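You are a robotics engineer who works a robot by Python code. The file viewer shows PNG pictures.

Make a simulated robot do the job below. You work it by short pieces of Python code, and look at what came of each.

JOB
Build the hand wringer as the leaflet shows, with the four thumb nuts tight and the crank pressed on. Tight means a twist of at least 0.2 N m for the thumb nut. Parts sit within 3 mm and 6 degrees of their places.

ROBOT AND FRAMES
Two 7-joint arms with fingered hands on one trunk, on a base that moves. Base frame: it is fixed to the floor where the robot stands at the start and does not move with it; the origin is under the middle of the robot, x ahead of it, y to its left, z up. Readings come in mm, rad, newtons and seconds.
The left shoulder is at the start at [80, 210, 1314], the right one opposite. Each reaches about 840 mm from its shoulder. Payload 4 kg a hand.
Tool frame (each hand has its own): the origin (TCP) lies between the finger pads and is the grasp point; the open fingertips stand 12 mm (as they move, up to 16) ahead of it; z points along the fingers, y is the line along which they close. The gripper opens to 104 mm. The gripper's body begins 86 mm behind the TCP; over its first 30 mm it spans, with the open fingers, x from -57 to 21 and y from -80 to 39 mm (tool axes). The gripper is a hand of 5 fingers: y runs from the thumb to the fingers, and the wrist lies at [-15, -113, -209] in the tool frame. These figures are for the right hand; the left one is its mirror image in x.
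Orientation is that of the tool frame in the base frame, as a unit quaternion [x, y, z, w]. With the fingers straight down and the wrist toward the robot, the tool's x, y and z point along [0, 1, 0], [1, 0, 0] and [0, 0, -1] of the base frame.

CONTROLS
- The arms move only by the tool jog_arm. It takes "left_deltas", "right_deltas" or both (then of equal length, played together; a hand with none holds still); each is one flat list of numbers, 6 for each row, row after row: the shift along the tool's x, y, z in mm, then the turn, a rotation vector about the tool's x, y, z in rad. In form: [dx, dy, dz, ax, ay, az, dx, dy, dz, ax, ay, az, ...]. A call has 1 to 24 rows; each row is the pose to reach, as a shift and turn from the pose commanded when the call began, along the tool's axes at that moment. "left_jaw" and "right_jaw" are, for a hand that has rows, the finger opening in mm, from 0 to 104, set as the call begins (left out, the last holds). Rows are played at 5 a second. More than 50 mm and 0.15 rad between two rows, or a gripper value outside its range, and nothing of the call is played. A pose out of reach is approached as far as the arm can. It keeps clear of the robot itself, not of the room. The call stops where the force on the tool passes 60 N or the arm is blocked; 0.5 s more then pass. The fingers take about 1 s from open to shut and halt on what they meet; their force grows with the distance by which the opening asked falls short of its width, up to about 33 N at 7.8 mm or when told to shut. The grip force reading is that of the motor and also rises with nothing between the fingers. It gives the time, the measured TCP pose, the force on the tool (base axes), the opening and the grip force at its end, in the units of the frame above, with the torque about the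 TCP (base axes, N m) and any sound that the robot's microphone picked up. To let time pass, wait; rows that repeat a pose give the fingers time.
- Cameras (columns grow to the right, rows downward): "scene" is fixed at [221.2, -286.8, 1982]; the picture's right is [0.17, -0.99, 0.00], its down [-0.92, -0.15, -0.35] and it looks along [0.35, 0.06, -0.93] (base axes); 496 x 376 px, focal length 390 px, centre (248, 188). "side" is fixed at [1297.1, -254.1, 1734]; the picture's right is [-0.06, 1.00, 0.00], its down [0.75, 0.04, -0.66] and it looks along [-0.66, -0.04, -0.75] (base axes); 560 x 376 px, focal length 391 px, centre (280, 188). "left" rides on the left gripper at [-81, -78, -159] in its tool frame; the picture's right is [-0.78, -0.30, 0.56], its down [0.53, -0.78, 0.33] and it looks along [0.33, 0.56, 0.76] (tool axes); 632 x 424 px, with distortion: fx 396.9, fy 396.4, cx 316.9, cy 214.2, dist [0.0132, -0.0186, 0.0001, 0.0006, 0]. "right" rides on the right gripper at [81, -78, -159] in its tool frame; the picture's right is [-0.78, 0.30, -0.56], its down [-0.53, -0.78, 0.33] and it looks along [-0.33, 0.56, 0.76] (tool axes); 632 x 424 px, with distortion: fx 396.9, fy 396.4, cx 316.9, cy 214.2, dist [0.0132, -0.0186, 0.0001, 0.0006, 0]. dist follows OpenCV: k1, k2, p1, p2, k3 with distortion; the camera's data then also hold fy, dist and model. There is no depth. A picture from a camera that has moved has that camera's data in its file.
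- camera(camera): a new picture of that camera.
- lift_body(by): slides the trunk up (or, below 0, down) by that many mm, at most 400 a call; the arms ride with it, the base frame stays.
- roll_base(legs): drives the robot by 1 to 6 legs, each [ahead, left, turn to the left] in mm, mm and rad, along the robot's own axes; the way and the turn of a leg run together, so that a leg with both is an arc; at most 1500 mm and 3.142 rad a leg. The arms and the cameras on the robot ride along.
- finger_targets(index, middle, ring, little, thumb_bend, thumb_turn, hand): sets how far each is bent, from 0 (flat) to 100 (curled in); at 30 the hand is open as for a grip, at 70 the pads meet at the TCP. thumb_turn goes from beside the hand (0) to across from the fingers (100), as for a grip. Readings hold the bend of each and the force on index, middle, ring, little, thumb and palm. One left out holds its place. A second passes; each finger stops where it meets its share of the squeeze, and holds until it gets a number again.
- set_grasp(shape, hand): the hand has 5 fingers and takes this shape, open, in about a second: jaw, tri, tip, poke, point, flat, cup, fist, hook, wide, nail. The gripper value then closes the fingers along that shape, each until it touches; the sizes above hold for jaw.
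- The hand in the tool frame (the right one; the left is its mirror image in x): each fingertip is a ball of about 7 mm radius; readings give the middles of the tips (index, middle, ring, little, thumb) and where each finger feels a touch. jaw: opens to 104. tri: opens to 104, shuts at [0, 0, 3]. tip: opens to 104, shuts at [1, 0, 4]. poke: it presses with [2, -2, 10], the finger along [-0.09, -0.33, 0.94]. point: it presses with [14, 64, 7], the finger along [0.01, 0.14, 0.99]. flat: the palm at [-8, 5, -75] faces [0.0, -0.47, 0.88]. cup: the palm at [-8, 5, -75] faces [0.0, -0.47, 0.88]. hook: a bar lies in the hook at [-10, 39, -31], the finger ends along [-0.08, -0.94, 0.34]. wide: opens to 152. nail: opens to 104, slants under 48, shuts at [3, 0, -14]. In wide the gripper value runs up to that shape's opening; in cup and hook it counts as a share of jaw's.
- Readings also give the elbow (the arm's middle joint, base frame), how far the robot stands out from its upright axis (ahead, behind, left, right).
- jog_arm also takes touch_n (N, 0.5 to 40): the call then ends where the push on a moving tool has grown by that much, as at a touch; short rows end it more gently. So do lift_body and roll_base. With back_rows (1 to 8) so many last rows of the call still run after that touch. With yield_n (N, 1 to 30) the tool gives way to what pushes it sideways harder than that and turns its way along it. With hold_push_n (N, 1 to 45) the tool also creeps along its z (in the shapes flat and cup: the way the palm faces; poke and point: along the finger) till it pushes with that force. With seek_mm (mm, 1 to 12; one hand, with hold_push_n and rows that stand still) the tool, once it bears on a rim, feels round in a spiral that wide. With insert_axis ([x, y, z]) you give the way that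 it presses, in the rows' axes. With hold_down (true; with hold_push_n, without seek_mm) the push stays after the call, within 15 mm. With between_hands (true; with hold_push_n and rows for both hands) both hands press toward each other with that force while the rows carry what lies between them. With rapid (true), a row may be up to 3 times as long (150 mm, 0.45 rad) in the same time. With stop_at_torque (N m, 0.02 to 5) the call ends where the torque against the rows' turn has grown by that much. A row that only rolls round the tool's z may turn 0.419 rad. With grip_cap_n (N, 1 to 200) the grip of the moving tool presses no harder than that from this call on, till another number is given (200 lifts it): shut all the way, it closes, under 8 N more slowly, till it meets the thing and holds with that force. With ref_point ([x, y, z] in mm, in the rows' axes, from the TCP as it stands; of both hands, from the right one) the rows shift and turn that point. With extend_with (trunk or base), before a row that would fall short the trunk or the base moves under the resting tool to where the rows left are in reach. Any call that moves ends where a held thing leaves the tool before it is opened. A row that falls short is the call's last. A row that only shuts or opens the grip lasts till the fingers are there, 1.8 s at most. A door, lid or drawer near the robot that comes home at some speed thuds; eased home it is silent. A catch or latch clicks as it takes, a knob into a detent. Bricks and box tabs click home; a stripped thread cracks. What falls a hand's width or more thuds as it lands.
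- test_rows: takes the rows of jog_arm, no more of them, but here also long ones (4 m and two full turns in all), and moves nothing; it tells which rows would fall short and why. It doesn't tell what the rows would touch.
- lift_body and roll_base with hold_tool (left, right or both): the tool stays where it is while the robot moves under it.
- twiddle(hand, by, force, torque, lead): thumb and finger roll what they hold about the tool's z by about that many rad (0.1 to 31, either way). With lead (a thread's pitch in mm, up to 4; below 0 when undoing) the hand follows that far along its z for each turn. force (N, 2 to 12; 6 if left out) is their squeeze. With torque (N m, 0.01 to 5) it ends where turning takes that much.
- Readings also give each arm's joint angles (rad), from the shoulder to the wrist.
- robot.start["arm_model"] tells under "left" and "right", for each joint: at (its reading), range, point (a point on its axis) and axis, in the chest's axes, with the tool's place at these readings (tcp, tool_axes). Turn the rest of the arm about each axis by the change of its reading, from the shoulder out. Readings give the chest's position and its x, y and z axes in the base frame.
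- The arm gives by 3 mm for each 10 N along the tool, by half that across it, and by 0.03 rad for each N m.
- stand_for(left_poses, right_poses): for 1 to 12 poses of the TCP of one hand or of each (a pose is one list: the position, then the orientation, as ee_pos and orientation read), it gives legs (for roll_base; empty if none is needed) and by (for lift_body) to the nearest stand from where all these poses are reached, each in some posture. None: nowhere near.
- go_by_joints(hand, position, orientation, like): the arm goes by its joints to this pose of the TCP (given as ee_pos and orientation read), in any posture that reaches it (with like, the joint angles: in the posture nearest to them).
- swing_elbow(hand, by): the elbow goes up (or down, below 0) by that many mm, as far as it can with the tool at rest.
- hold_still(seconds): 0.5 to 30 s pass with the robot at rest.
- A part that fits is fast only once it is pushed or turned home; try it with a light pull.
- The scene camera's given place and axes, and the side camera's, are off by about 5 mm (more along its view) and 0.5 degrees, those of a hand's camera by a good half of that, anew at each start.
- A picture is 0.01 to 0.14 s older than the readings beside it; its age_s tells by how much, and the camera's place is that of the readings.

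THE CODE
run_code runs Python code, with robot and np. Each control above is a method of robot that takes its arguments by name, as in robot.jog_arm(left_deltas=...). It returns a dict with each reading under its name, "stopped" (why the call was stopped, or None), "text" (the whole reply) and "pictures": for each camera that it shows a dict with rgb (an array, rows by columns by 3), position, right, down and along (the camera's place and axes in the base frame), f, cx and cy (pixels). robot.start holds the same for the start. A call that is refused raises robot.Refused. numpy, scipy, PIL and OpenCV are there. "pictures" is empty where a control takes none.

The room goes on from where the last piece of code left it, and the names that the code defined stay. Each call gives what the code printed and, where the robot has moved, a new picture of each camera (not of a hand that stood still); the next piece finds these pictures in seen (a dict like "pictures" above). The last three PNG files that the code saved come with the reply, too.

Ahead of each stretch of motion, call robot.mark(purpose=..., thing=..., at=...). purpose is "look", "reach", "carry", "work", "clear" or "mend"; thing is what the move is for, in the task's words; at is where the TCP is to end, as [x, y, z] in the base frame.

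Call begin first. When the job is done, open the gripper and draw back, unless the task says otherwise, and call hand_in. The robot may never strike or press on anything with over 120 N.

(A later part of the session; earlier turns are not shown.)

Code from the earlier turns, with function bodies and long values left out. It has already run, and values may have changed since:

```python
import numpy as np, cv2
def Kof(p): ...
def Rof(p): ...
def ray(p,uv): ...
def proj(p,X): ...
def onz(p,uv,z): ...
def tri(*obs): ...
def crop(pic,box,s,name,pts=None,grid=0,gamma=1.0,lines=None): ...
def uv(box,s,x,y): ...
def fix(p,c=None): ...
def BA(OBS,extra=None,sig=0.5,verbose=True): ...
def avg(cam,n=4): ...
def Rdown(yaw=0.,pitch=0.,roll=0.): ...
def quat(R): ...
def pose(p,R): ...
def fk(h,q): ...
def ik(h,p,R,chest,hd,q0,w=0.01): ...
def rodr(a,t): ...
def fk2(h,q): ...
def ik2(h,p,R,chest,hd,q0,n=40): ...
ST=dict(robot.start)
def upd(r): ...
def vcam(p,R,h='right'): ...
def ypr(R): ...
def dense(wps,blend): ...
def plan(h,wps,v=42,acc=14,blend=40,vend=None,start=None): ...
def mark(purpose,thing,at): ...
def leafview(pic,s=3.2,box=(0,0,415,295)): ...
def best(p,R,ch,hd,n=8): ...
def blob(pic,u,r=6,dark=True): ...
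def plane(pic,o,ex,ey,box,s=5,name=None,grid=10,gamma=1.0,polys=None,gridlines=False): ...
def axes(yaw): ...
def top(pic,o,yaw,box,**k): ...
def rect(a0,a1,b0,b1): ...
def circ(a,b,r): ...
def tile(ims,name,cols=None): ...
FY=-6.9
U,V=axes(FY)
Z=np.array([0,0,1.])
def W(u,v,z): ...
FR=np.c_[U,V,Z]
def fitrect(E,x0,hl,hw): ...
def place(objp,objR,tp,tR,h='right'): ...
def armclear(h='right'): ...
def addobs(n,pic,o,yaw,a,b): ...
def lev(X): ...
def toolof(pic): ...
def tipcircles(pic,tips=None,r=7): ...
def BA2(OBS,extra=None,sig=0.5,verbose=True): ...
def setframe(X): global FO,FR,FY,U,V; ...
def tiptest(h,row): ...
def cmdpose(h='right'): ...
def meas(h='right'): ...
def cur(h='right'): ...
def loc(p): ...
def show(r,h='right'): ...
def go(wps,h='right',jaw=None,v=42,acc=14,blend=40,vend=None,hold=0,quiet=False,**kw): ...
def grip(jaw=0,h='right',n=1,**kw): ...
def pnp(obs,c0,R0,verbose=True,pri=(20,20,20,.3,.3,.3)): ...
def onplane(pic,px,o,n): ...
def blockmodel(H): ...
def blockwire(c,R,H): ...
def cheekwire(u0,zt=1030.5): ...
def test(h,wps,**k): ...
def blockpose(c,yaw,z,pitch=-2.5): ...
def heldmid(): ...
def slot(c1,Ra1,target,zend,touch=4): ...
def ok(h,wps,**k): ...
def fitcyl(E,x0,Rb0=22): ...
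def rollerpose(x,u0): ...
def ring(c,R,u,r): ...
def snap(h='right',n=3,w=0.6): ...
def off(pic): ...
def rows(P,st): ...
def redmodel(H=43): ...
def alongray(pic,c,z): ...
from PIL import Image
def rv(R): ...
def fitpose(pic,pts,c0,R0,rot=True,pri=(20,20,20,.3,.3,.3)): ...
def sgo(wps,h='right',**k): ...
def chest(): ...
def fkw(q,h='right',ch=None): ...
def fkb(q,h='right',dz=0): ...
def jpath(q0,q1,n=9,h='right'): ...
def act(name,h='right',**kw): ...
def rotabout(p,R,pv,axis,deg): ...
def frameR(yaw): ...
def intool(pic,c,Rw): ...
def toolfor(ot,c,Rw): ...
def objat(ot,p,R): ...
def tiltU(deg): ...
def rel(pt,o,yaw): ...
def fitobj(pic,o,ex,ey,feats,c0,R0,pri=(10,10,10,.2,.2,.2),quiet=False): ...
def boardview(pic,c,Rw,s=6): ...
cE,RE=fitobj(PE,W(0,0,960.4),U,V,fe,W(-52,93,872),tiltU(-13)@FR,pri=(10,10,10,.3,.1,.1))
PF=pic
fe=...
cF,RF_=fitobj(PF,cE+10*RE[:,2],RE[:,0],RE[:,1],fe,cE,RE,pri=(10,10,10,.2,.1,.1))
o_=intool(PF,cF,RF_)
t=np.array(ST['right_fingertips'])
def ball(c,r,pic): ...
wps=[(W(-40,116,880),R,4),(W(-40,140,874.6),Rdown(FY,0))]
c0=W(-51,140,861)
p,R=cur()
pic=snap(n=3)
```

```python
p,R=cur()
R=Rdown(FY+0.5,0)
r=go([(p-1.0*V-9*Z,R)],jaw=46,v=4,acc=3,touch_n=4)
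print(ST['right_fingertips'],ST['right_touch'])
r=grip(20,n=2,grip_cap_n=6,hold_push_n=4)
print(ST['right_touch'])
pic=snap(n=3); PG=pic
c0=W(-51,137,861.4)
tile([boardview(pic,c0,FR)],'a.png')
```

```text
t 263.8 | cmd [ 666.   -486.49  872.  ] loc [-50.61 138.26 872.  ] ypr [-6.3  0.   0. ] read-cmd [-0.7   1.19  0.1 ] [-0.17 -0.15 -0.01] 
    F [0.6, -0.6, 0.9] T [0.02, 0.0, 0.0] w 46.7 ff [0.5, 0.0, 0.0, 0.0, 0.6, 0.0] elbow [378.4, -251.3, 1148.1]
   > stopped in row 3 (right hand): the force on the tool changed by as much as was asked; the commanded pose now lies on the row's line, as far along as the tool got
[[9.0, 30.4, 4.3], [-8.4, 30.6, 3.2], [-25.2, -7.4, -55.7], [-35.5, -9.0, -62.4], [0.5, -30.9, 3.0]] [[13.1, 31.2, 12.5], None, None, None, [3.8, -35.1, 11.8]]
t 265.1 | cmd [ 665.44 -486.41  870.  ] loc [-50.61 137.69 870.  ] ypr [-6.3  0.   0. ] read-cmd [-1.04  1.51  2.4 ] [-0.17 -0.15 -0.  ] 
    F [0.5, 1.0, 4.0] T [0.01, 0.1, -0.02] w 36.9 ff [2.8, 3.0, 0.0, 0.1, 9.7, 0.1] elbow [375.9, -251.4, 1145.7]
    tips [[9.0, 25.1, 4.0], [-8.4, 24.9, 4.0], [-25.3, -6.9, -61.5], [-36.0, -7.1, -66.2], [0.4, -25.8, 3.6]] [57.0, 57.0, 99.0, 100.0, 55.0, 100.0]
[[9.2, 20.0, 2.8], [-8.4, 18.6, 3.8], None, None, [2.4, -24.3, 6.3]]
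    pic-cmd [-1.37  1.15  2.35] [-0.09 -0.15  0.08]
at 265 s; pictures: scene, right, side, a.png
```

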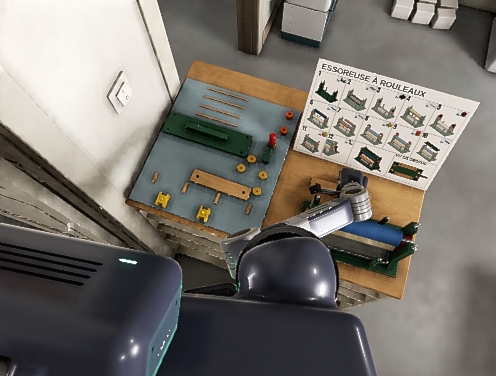

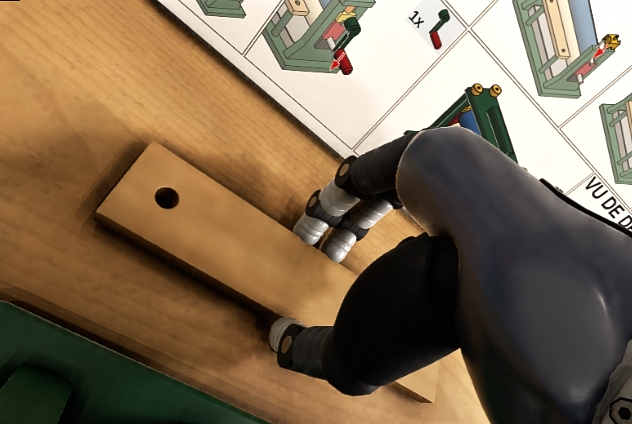

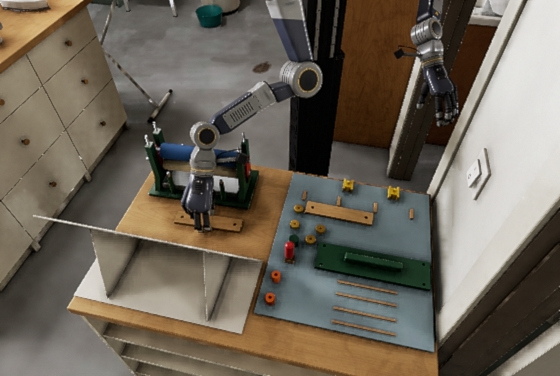

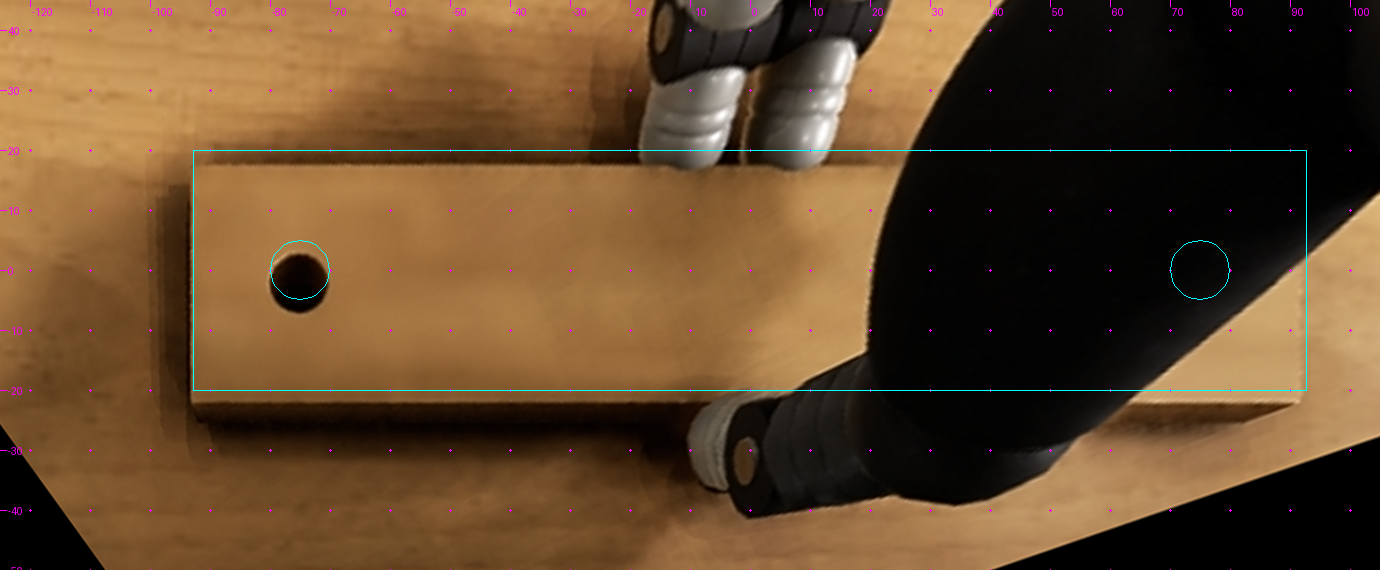

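```python
import cv2
def hole(pic,guess,rad=20):
    g=pic['rgb'].astype(float).mean(2); x,y=[int(round(a)) for a in guess]
    sub=g[max(0,y-rad):y+rad+1,max(0,x-rad):x+rad+1]; bg=np.median(np.r_[sub[0],sub[-1],sub[:,0],sub[:,-1]])
    m=np.clip((0.8*bg-sub)/(0.25*bg),0,1)
    n,lab=cv2.connectedComponents((m>0).astype('uint8')); k=np.argmax([0]+[m[lab==i].sum() for i in range(1,n)]); m=m*(lab==k)
    yy,xx=np.mgrid[:sub.shape[0],:sub.shape[1]]
    return np.array([(m*xx).sum()/m.sum()+max(0,x-rad),(m*yy).sum()/m.sum()+max(0,y-rad)]),m.sum()
def blink(a,b,box,s,name):
    ga=a['rgb'].astype(float).mean(2); gb=b['rgb'].astype(float).mean(2)
    im=np.dstack([ga,gb,gb]); im=255*(im/255)**0.7
    x0,y0,x1,y1=box; Image.fromarray(im[y0:y1,x0:x1].astype('uint8')).resize((int((x1-x0)*s),int((y1-y0)*s)),Image.BICUBIC).save(name)
p,R=cur()
mark('carry','board',list(W(0,61,968)))
r=go([(p+17*Z,R)],v=5,acc=2)
print(ST['right_touch'],ST['right_fingertips'])
P1=snap(n=3)
print(hole(PG,(167,197)),hole(P1,(167,197)))
blink(PG,P1,(80,130,460,420),3.5,'a.png')
```

```text
t 266.6 | cmd [ 665.44 -486.41  887.  ] loc [-50.61 137.69 887.  ] ypr [-6.3  0.   0. ] read-cmd [ 0.36 -0.19 -2.2 ] [-0.17 -0.15 -0.  ] 
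    F [-0.5, 0.2, -1.4] T [-0.01, -0.01, -0.01] w 36.1 ff [2.7, 2.9, 0.1, 0.0, 5.5, 0.0] elbow [376.2, -245.9, 1146.8]
[[9.0, 18.9, 4.2], [-9.3, 18.9, 3.7], None, None, [-0.3, -21.1, 3.0]] [[9.0, 25.1, 4.0], [-8.4, 24.9, 4.0], [-25.4, -5.0, -65.1], [-36.7, -5.2, -70.6], [0.4, -25.8, 3.6]]
    pic-cmd [0.17 0.83 2.16] [-0.03 -0.15  0.18]
(array([166.5 , 197.66]), np.float64(425.1695906432749)) (array([166.98, 197.95]), np.float64(429.6351145038168))
at 267 s; pictures: scene, right, side, a.png
```

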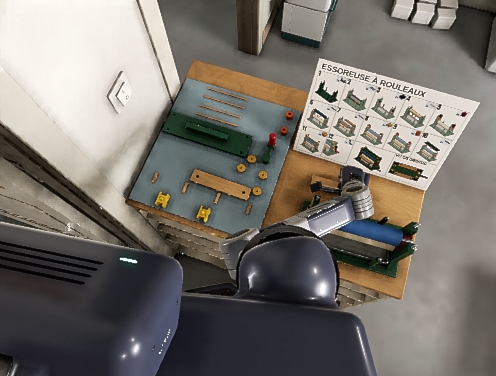

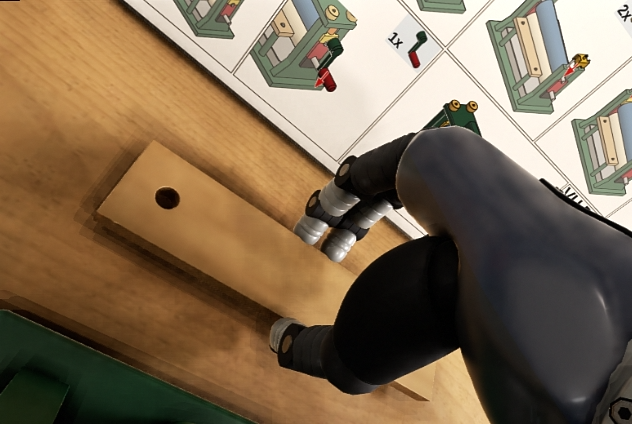

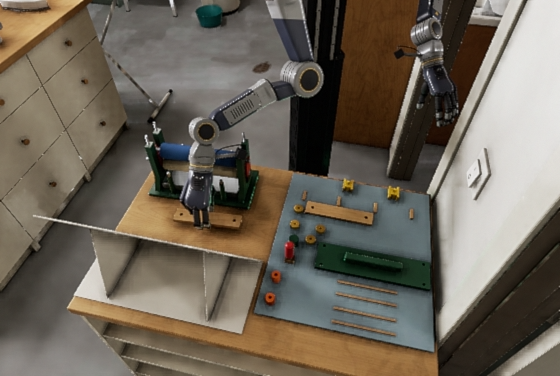

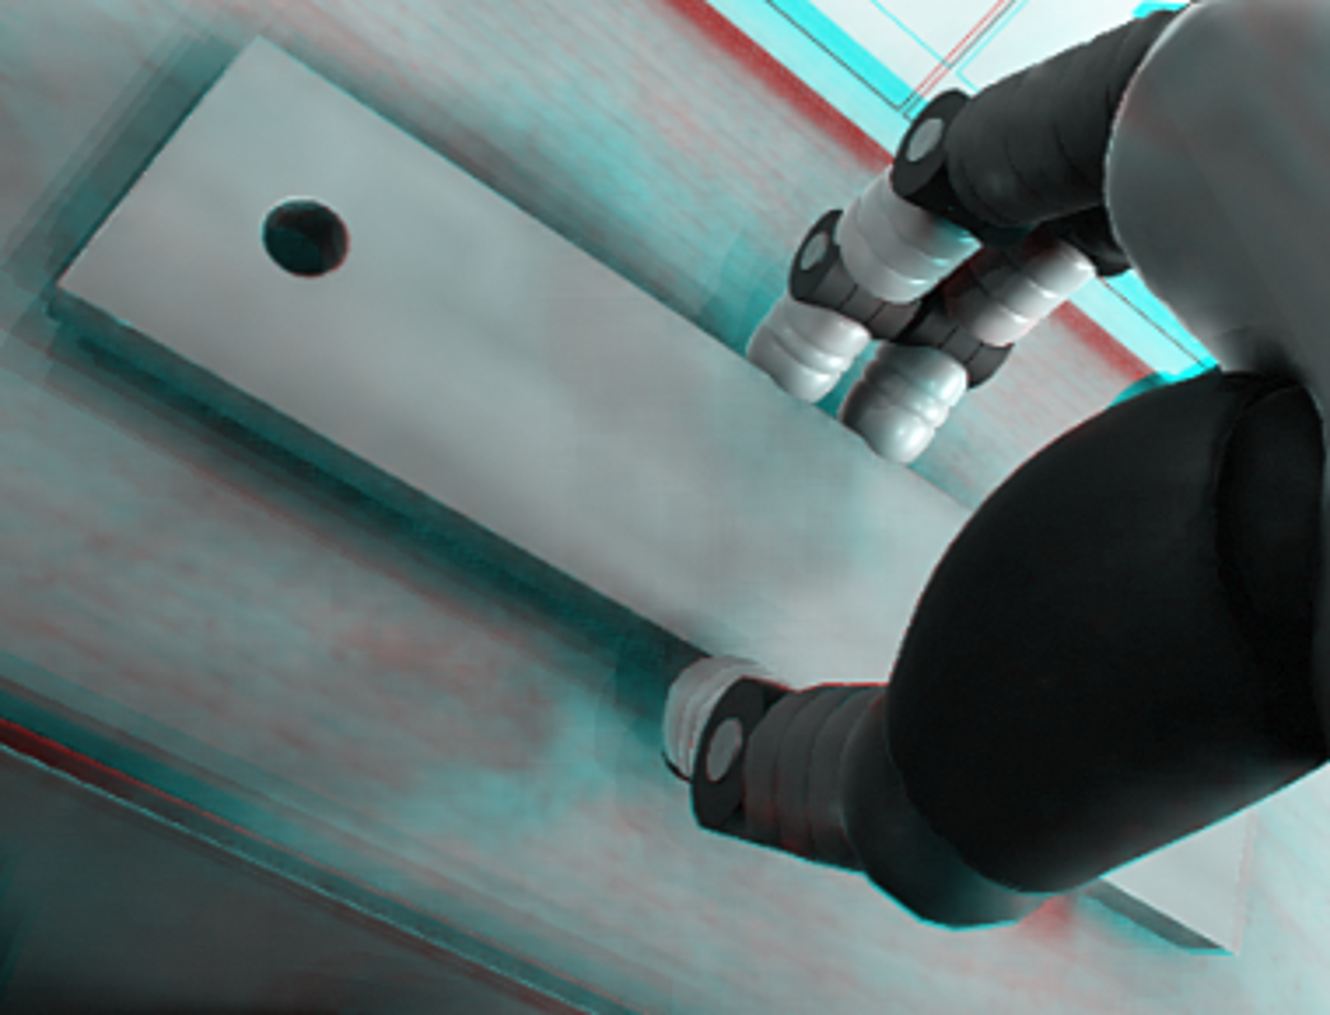

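```python
r=sgo([(W(0,125,900),Rdown(FY,16))],v=8,acc=3)
print(ST['right_touch'],ST['right_fingertips'])
P2=snap(n=3)
blink(P1,P2,(80,130,460,420),3.5,'a.png')
```

```text
t 268.2 | cmd [ 658.56 -504.09  892.14] loc [-32.26 132.91 892.14] ypr [-6.3  6.  -0.1] read-cmd [-1.76  0.89  0.56] [0.07 0.04 0.06] 
    F [-0.6, 0.1, -0.1] T [-0.04, 0.02, -0.02] w 23.2 ff [0.1, 0.0, 0.1, 0.0, 0.0, 0.0] elbow [403.6, -257.7, 1152.4]
   > stopped in row 7 (right hand): the held thing left the tool; the commanded pose is now the measured one
[[9.0, 18.9, 4.2], [-9.3, 18.9, 3.7], None, None, [-0.3, -21.1, 3.0]] [[8.5, 18.7, 4.7], [-8.7, 18.5, 3.7], [-24.7, -7.2, -56.3], [-35.1, -8.2, -61.8], [0.2, -19.4, 2.3]]
    pic-cmd [-0.57 -0.05  1.38] [ 0.2  -0.03  0.03]
at 268 s; pictures: scene, right, side, a.png
```

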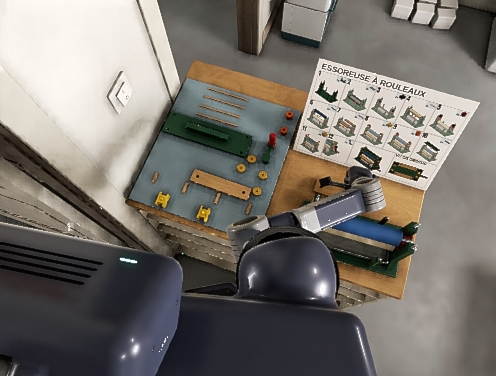

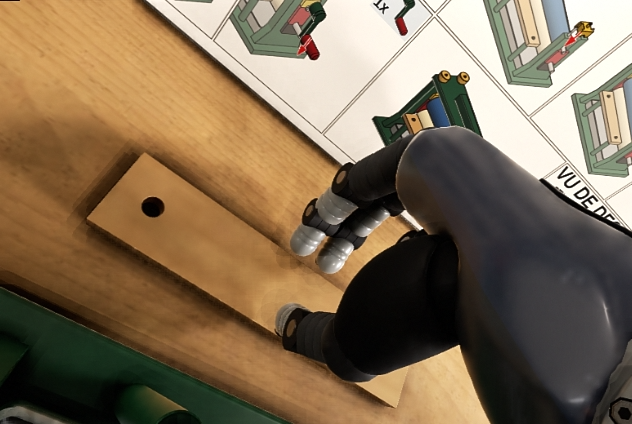

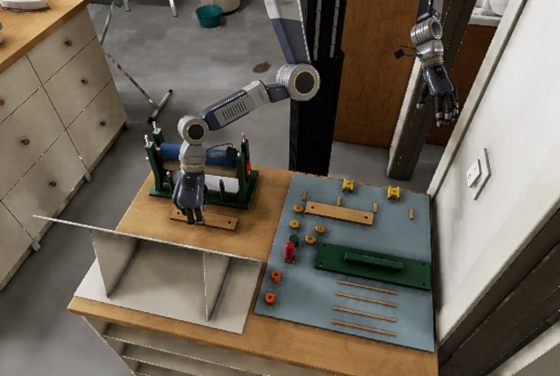

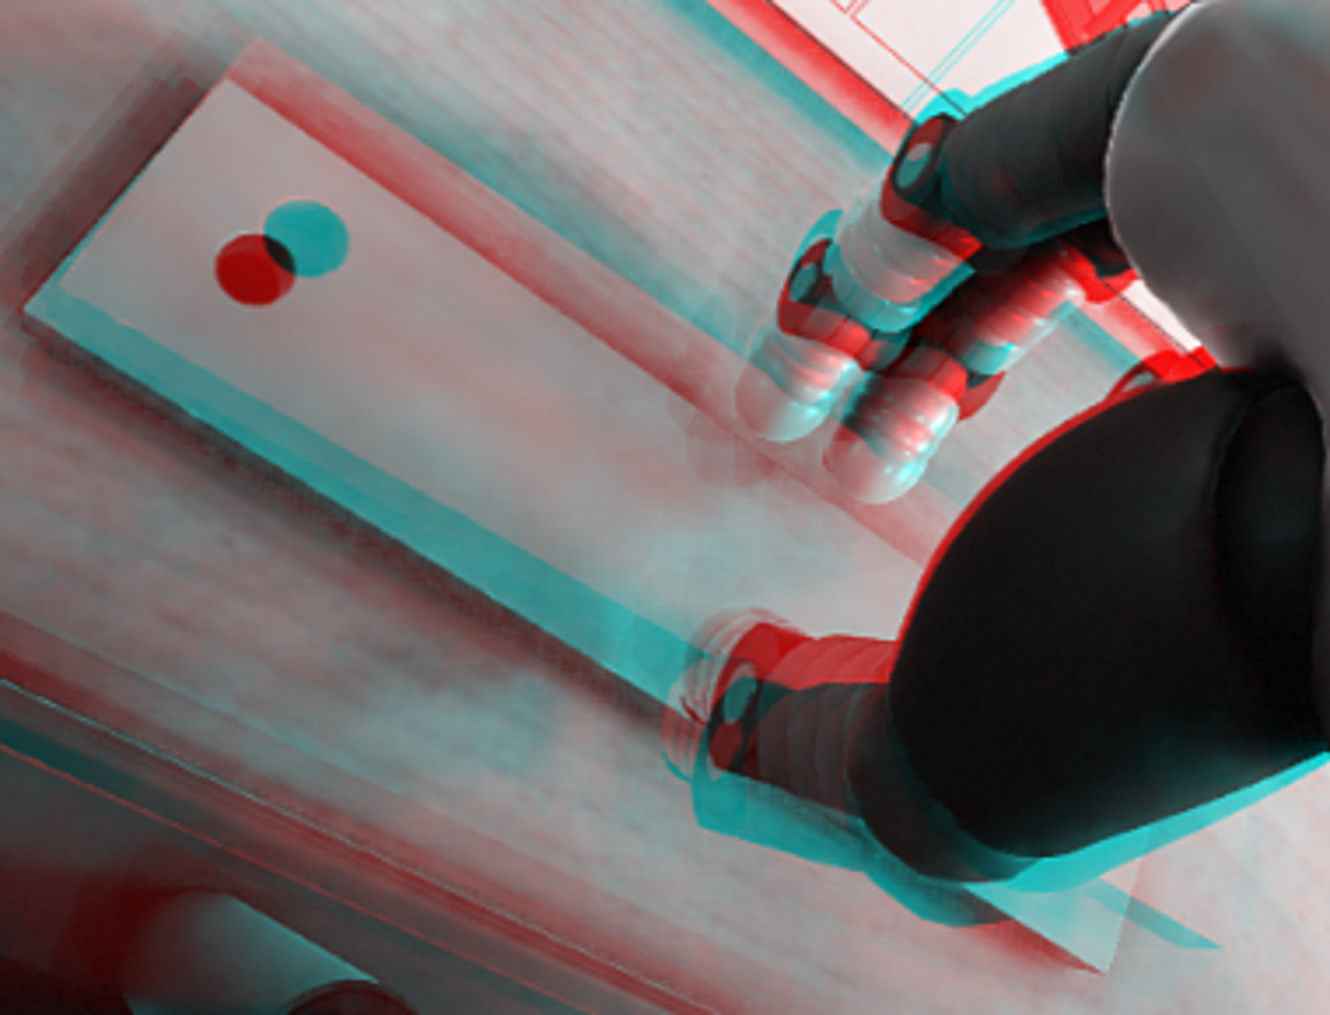

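```python
c0=W(-51,137,861)
tile([boardview(P2,c0,FR)],'a.png')
import dis,io
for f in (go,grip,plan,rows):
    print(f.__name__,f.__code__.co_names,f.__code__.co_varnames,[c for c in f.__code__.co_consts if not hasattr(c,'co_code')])
s=io.StringIO(); dis.dis(go,file=s); print(len(s.getvalue()))
print(s.getvalue()[:6000])
```

```text
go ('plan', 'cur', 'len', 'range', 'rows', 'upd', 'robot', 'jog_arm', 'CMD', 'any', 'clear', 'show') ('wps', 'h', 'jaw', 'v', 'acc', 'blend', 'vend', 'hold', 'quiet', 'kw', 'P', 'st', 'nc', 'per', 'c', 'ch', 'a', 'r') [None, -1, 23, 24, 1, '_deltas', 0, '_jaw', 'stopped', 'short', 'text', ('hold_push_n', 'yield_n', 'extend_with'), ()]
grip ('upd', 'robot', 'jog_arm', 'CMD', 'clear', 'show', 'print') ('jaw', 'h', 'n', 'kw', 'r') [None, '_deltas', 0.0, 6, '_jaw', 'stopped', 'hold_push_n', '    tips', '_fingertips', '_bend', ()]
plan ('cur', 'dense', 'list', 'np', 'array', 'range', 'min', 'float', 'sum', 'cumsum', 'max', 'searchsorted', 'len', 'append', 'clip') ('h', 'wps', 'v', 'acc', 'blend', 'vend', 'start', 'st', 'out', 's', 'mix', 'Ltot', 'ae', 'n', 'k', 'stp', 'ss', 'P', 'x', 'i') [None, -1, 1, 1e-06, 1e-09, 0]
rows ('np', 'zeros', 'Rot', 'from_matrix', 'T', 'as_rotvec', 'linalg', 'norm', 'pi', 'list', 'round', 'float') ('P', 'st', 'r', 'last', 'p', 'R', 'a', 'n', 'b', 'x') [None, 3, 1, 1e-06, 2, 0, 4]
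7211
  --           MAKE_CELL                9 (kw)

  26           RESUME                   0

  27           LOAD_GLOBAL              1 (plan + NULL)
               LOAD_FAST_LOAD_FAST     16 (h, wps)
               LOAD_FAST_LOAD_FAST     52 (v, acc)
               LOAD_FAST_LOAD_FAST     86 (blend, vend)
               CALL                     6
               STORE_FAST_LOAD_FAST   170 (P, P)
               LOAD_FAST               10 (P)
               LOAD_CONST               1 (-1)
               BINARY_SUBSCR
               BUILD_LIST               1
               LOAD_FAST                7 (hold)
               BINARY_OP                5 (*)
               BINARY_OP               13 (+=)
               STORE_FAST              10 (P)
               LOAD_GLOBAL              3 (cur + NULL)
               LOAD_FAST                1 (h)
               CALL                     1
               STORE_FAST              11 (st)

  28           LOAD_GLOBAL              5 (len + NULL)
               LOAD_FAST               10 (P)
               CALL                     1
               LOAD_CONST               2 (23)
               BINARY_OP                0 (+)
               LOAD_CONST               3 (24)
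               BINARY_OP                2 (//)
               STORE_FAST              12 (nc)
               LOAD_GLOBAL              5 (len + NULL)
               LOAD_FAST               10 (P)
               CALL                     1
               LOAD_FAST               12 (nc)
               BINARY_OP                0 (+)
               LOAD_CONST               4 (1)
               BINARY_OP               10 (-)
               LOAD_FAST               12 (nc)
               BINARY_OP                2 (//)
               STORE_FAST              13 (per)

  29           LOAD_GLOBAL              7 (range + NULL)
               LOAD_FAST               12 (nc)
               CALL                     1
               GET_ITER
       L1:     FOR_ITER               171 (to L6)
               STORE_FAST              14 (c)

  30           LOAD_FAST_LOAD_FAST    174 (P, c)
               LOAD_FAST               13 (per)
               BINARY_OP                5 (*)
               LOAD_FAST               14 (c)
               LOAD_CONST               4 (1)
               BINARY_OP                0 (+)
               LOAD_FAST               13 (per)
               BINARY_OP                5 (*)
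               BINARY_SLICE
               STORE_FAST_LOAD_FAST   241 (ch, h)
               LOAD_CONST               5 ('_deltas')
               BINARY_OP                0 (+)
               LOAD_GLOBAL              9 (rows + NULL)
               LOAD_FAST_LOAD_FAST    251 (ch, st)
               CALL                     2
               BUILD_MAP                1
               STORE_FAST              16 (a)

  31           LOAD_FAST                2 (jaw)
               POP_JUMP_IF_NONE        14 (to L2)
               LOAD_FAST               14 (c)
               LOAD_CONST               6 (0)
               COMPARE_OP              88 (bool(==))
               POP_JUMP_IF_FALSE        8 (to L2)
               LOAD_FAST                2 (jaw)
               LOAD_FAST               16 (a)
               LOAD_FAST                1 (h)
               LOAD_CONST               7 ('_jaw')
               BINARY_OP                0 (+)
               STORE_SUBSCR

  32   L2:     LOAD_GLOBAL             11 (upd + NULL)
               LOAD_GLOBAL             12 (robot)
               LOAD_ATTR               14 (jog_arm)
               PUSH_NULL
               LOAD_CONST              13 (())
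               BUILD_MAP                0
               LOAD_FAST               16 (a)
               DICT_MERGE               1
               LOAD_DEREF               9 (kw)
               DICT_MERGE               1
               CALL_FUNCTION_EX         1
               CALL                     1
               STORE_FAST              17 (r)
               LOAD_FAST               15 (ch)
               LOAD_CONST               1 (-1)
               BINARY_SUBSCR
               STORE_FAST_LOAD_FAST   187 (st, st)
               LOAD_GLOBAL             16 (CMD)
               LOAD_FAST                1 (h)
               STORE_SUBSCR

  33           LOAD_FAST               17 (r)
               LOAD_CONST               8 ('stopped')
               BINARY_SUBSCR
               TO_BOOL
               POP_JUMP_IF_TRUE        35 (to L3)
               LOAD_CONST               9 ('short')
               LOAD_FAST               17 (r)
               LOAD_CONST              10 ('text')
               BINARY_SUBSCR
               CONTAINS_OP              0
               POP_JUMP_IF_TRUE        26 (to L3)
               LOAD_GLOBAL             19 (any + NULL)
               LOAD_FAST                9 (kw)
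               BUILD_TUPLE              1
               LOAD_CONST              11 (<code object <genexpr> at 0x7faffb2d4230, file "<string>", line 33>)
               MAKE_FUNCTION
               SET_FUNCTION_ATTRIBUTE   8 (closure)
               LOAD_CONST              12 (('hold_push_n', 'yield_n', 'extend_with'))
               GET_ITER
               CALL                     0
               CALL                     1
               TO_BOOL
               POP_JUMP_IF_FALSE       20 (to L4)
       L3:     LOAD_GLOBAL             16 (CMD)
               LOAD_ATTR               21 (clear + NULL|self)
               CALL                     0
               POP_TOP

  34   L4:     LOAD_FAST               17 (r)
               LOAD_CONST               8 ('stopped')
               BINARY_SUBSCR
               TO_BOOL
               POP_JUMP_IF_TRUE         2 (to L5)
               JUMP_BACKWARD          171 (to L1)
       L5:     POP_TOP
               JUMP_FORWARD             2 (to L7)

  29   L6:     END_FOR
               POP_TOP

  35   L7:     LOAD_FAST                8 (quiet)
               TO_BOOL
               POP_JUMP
at 268 s; pictures: a.png
```

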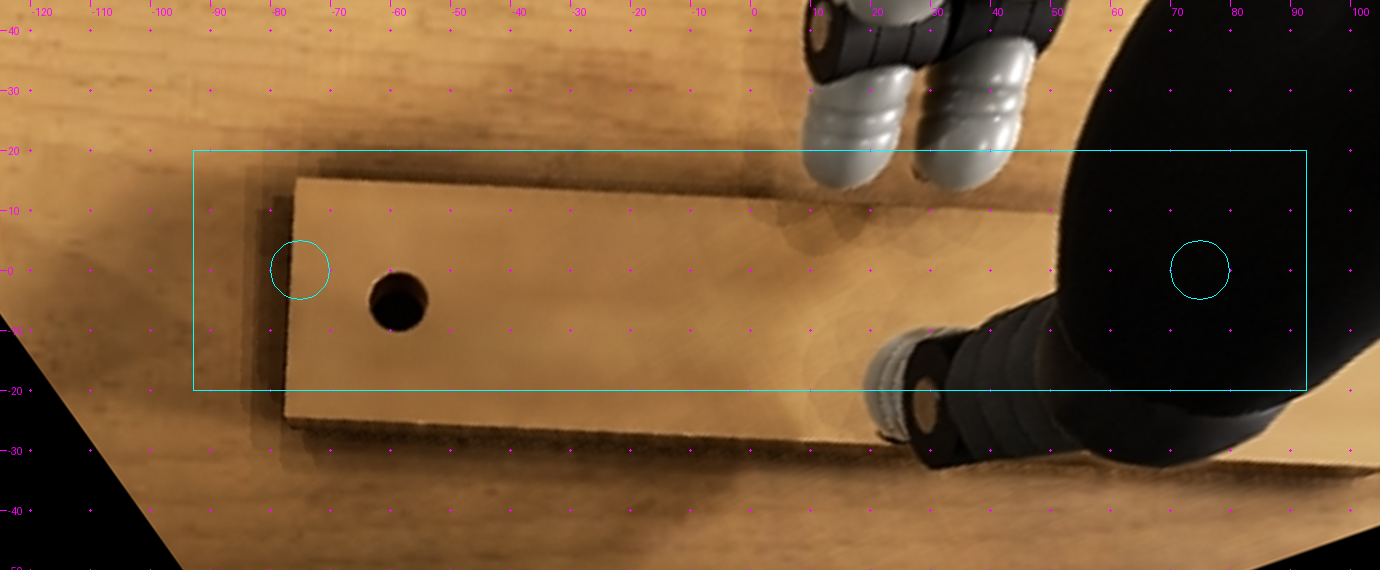

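```python
R=Rdown(FY-2.7,0)
tp=W(-34.3,129.5,878)
mark('mend','board',list(tp))
go([(tp+8*Z,R,3),(tp,R)],jaw=48,v=6,acc=3,quiet=True)
r=go([(tp-9*Z,R)],v=4,acc=3,touch_n=4)
r=grip(20,n=2,grip_cap_n=8,hold_push_n=4)
print(ST['right_touch'])
PG=snap(n=3)
p,R=cur()
r=go([(p+9*Z,R)],v=4,acc=2)
P1=snap(n=3)
print(ST['right_touch'])
r=go([(p+9*Z+30*U,R)],v=8,acc=3)
P2=snap(n=3)
print(ST['right_touch'])
blink(PG,P1,(80,130,460,420),3.2,'a.png'); blink(P1,P2,(80,130,460,420),3.2,'b.png')
```

```text
t 271.6 | cmd [ 655.3  -501.71  871.88] loc [-34.24 129.4  871.88] ypr [-9.3  0.1  0.1] read-cmd [-0.8   0.21 -0.27] [ 0.01  0.02 -0.06] 
    F [0.2, -0.6, 0.9] T [-0.03, 0.02, 0.0] w 47.5 ff [0.0, 0.0, 0.1, 0.0, 1.0, 0.1] elbow [374.7, -253.1, 1143.3]
   > stopped in row 3 (right hand): the force on the tool changed by as much as was asked; the commanded pose now lies on the row's line, as far along as the tool got
t 273.3 | cmd [ 655.34 -502.    870.  ] loc [-33.96 129.47 870.  ] ypr [-9.3  0.   0. ] read-cmd [-0.64  0.2   1.6 ] [-0.16  0.01 -0.07] 
    F [-0.5, 0.3, 3.6] T [0.0, 0.08, 0.01] w 35.7 ff [3.8, 4.9, 0.0, 0.0, 10.5, 0.0] elbow [374.7, -253.1, 1143.3]
    tips [[9.4, 25.1, 3.3], [-7.7, 24.9, 3.8], [-25.1, -6.3, -63.3], [-35.8, -6.6, -70.1], [-0.3, -26.2, 3.4]] [56.0, 56.0, 100.0, 100.0, 56.0, 100.0]
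[[9.4, 20.0, 4.2], [-8.8, 20.4, 5.6], None, None, [0.9, -21.8, 5.0]]
    pic-cmd [ 0.3  -0.29  3.14] [ 0.09 -0.23 -0.09]
t 274.6 | cmd [ 655.34 -502.    879.  ] loc [-33.96 129.47 879.  ] ypr [-9.3  0.   0. ] read-cmd [ 0.66 -0.9   1.  ] [ 0.    0.   -0.07] 
    F [0.1, -0.1, -0.9] T [0.02, 0.0, 0.01] w 35.3 ff [3.6, 3.8, 0.0, 0.1, 7.4, 0.0] elbow [371.4, -253.5, 1143.4]
    pic-cmd [-0.19  0.1   0.55] [ 0.07 -0.03 -0.04]
[[9.0, 19.9, 4.5], [-8.8, 19.9, 3.7], None, None, [-0.3, -20.3, 2.5]]
t 276.1 | cmd [ 651.86 -531.8   879.  ] loc [ -3.96 129.47 879.  ] ypr [-9.3  0.   0. ] read-cmd [-1.36  0.9   1.3 ] [ 0.    0.   -0.07] 
    F [0.1, -1.1, -0.4] T [-0.01, -0.03, 0.01] w 35.3 ff [3.6, 3.9, 0.0, 0.0, 7.3, 0.0] elbow [392.6, -272.2, 1150.2]
    pic-cmd [0.19 0.14 1.37] [ 0.09 -0.25 -0.05]
[[9.4, 20.7, 3.8], [-7.7, 19.9, 4.4], None, None, [-0.9, -20.1, 3.5]]
at 276 s; pictures: scene, right, side, a.png, b.png
```

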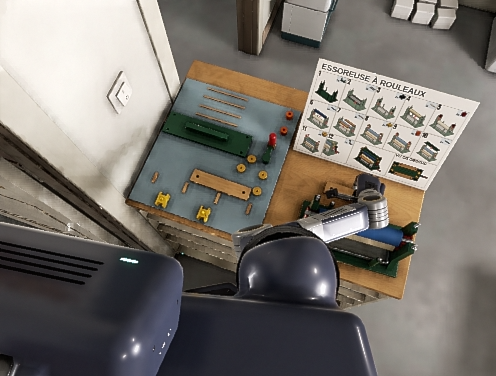

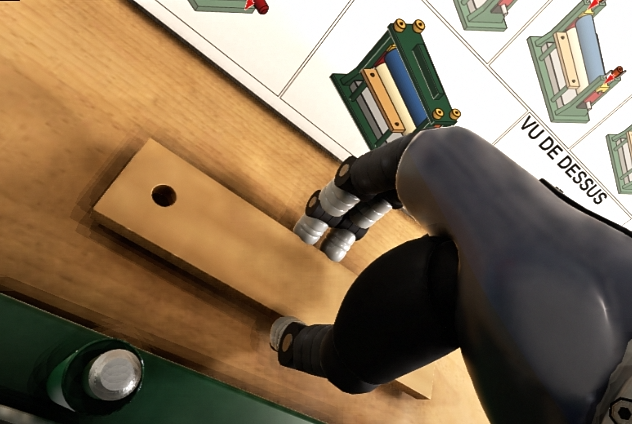

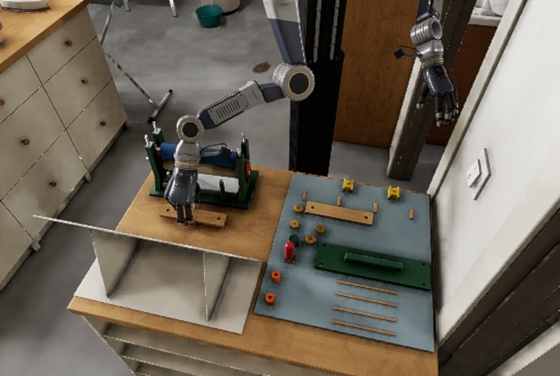

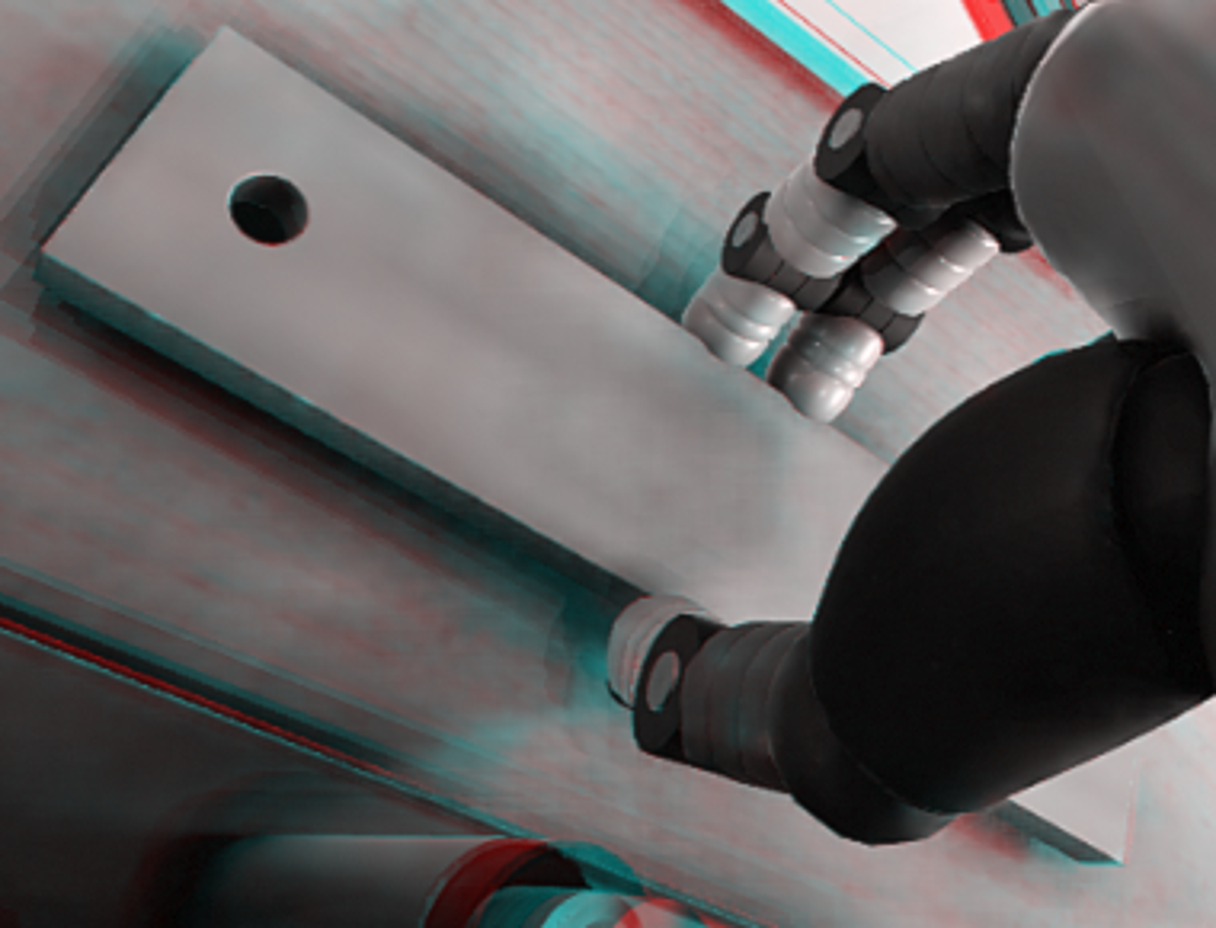

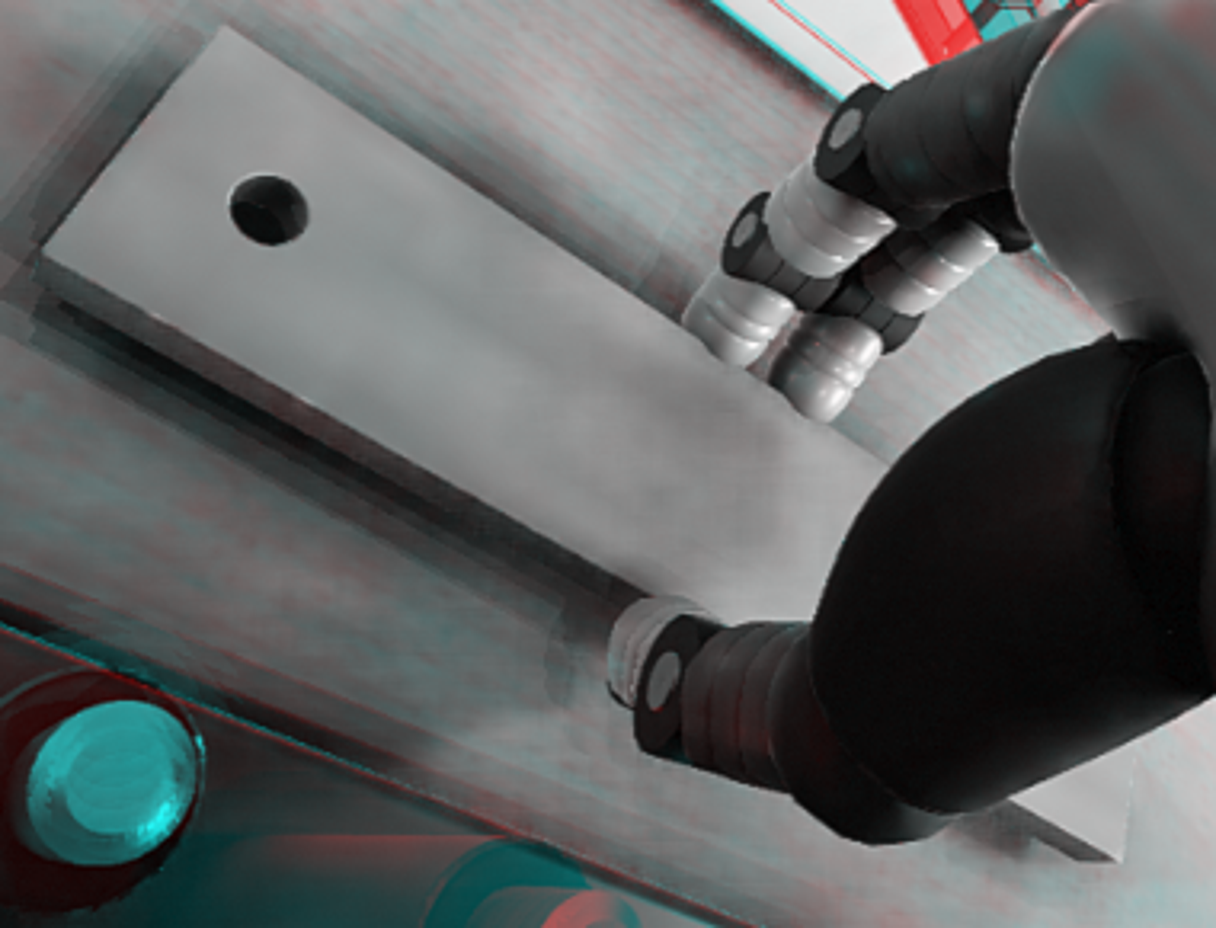

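```python
p,R=cur()
r=go([(p+3*Z,Rdown(FY-2.7,3))],v=5,acc=3)
P3=snap(n=3)
print(ST['right_touch'],ST['right_fingertips'])
blink(P2,P3,(80,130,460,420),3.2,'b.png')
```

```text
t 277.2 | cmd [ 651.86 -531.8   882.  ] loc [ -3.96 129.47 882.  ] ypr [-9.4  3.   0. ] read-cmd [0.44 1.   1.5 ] [-0.17  0.02 -0.13] 
    F [-0.6, -0.7, -0.3] T [-0.07, -0.01, -0.07] w 35.3 ff [3.6, 3.8, 0.0, 0.1, 7.5, 0.0] elbow [399.6, -269.5, 1150.8]
    pic-cmd [-0.86  0.14  2.  ] [ 0.04 -0.14 -0.07]
[[8.9, 20.0, 3.6], [-7.6, 20.8, 4.4], None, None, [-0.1, -19.7, 3.2]] [[9.4, 25.1, 3.3], [-7.7, 24.9, 3.8], [-24.8, -4.4, -65.4], [-36.9, -6.9, -70.9], [-0.3, -26.2, 3.4]]
at 277 s; pictures: scene, right, side, b.png
```

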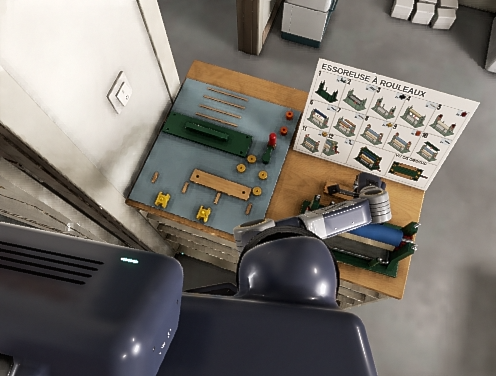

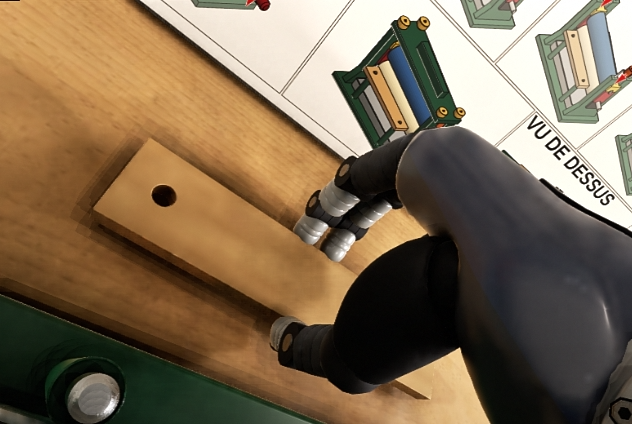

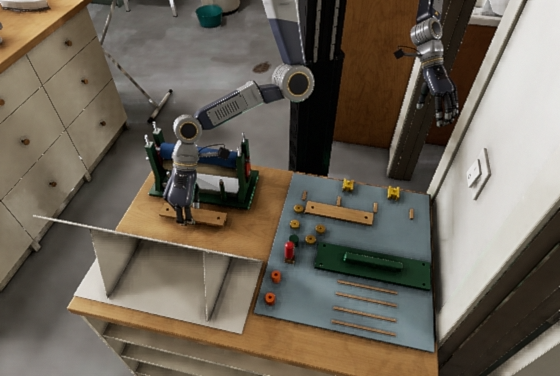

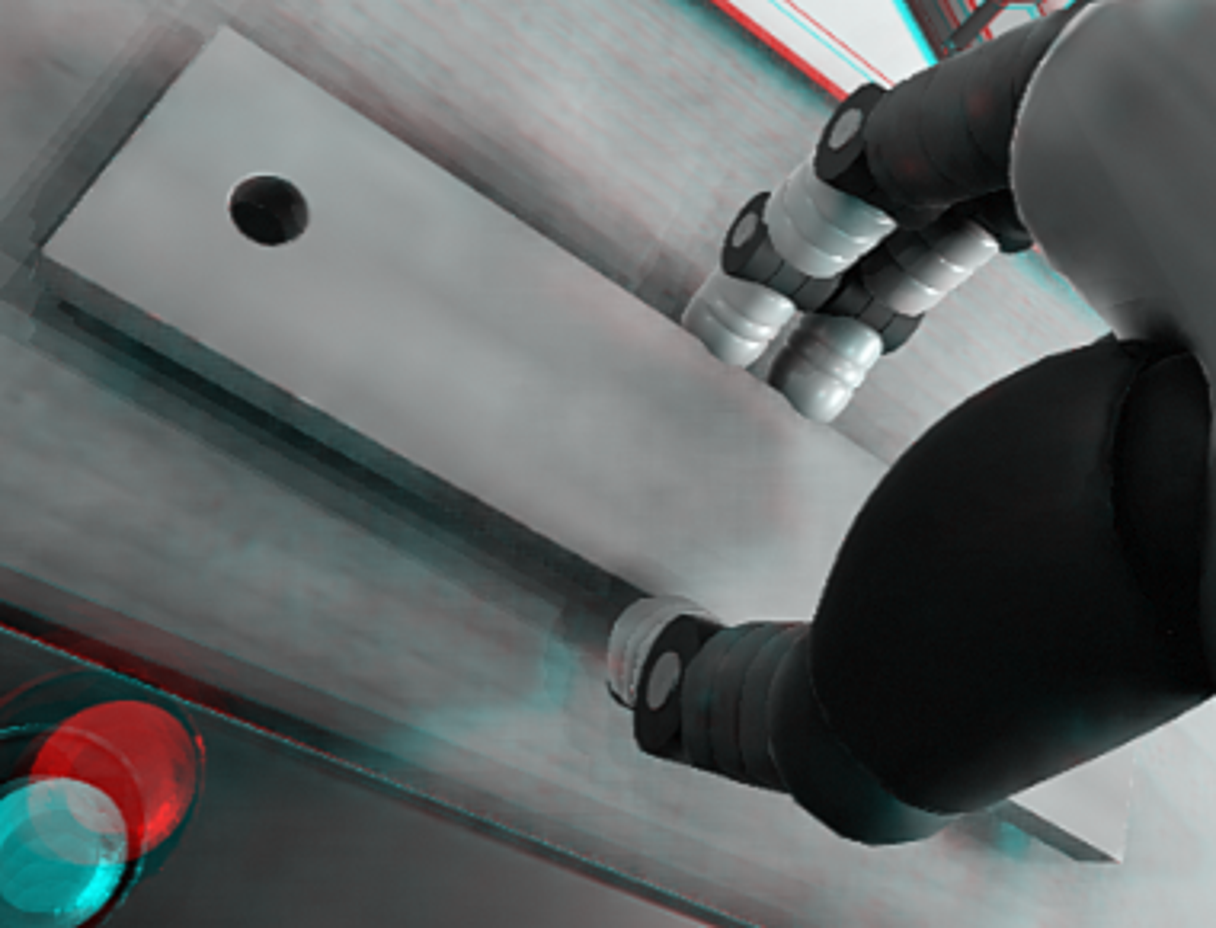

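```python
p,R=cur()
r=go([(W(0,126,888),Rdown(FY,16))],v=8,acc=3)
P4=snap(n=3)
print(ST['right_touch'],ST['right_fingertips'])
blink(P3,P4,(80,130,460,420),3.2,'b.png')
```

```text
t 279.8 | cmd [ 647.96 -535.33  888.  ] loc [  0. 126. 888.] ypr [-6.7 16.   0. ] read-cmd [ 0.64 -0.77  0.3 ] [ 0.05  0.12 -0.06] 
    F [-0.3, 0.7, -1.3] T [0.0, -0.01, -0.02] w 35.8 ff [3.5, 4.6, 0.0, 0.1, 7.9, 0.0] elbow [444.2, -289.5, 1167.4]
    pic-cmd [ 0.81 -0.97  1.84] [ 0.2   0.   -0.02]
[[9.2, 18.5, 3.8], [-8.6, 19.5, 3.2], None, None, [-0.4, -21.1, 3.2]] [[9.4, 25.1, 3.3], [-8.9, 23.4, 3.6], [-25.4, -5.0, -64.8], [-36.9, -6.9, -70.9], [-0.3, -26.2, 3.4]]
at 280 s; pictures: scene, right, side, b.png
```

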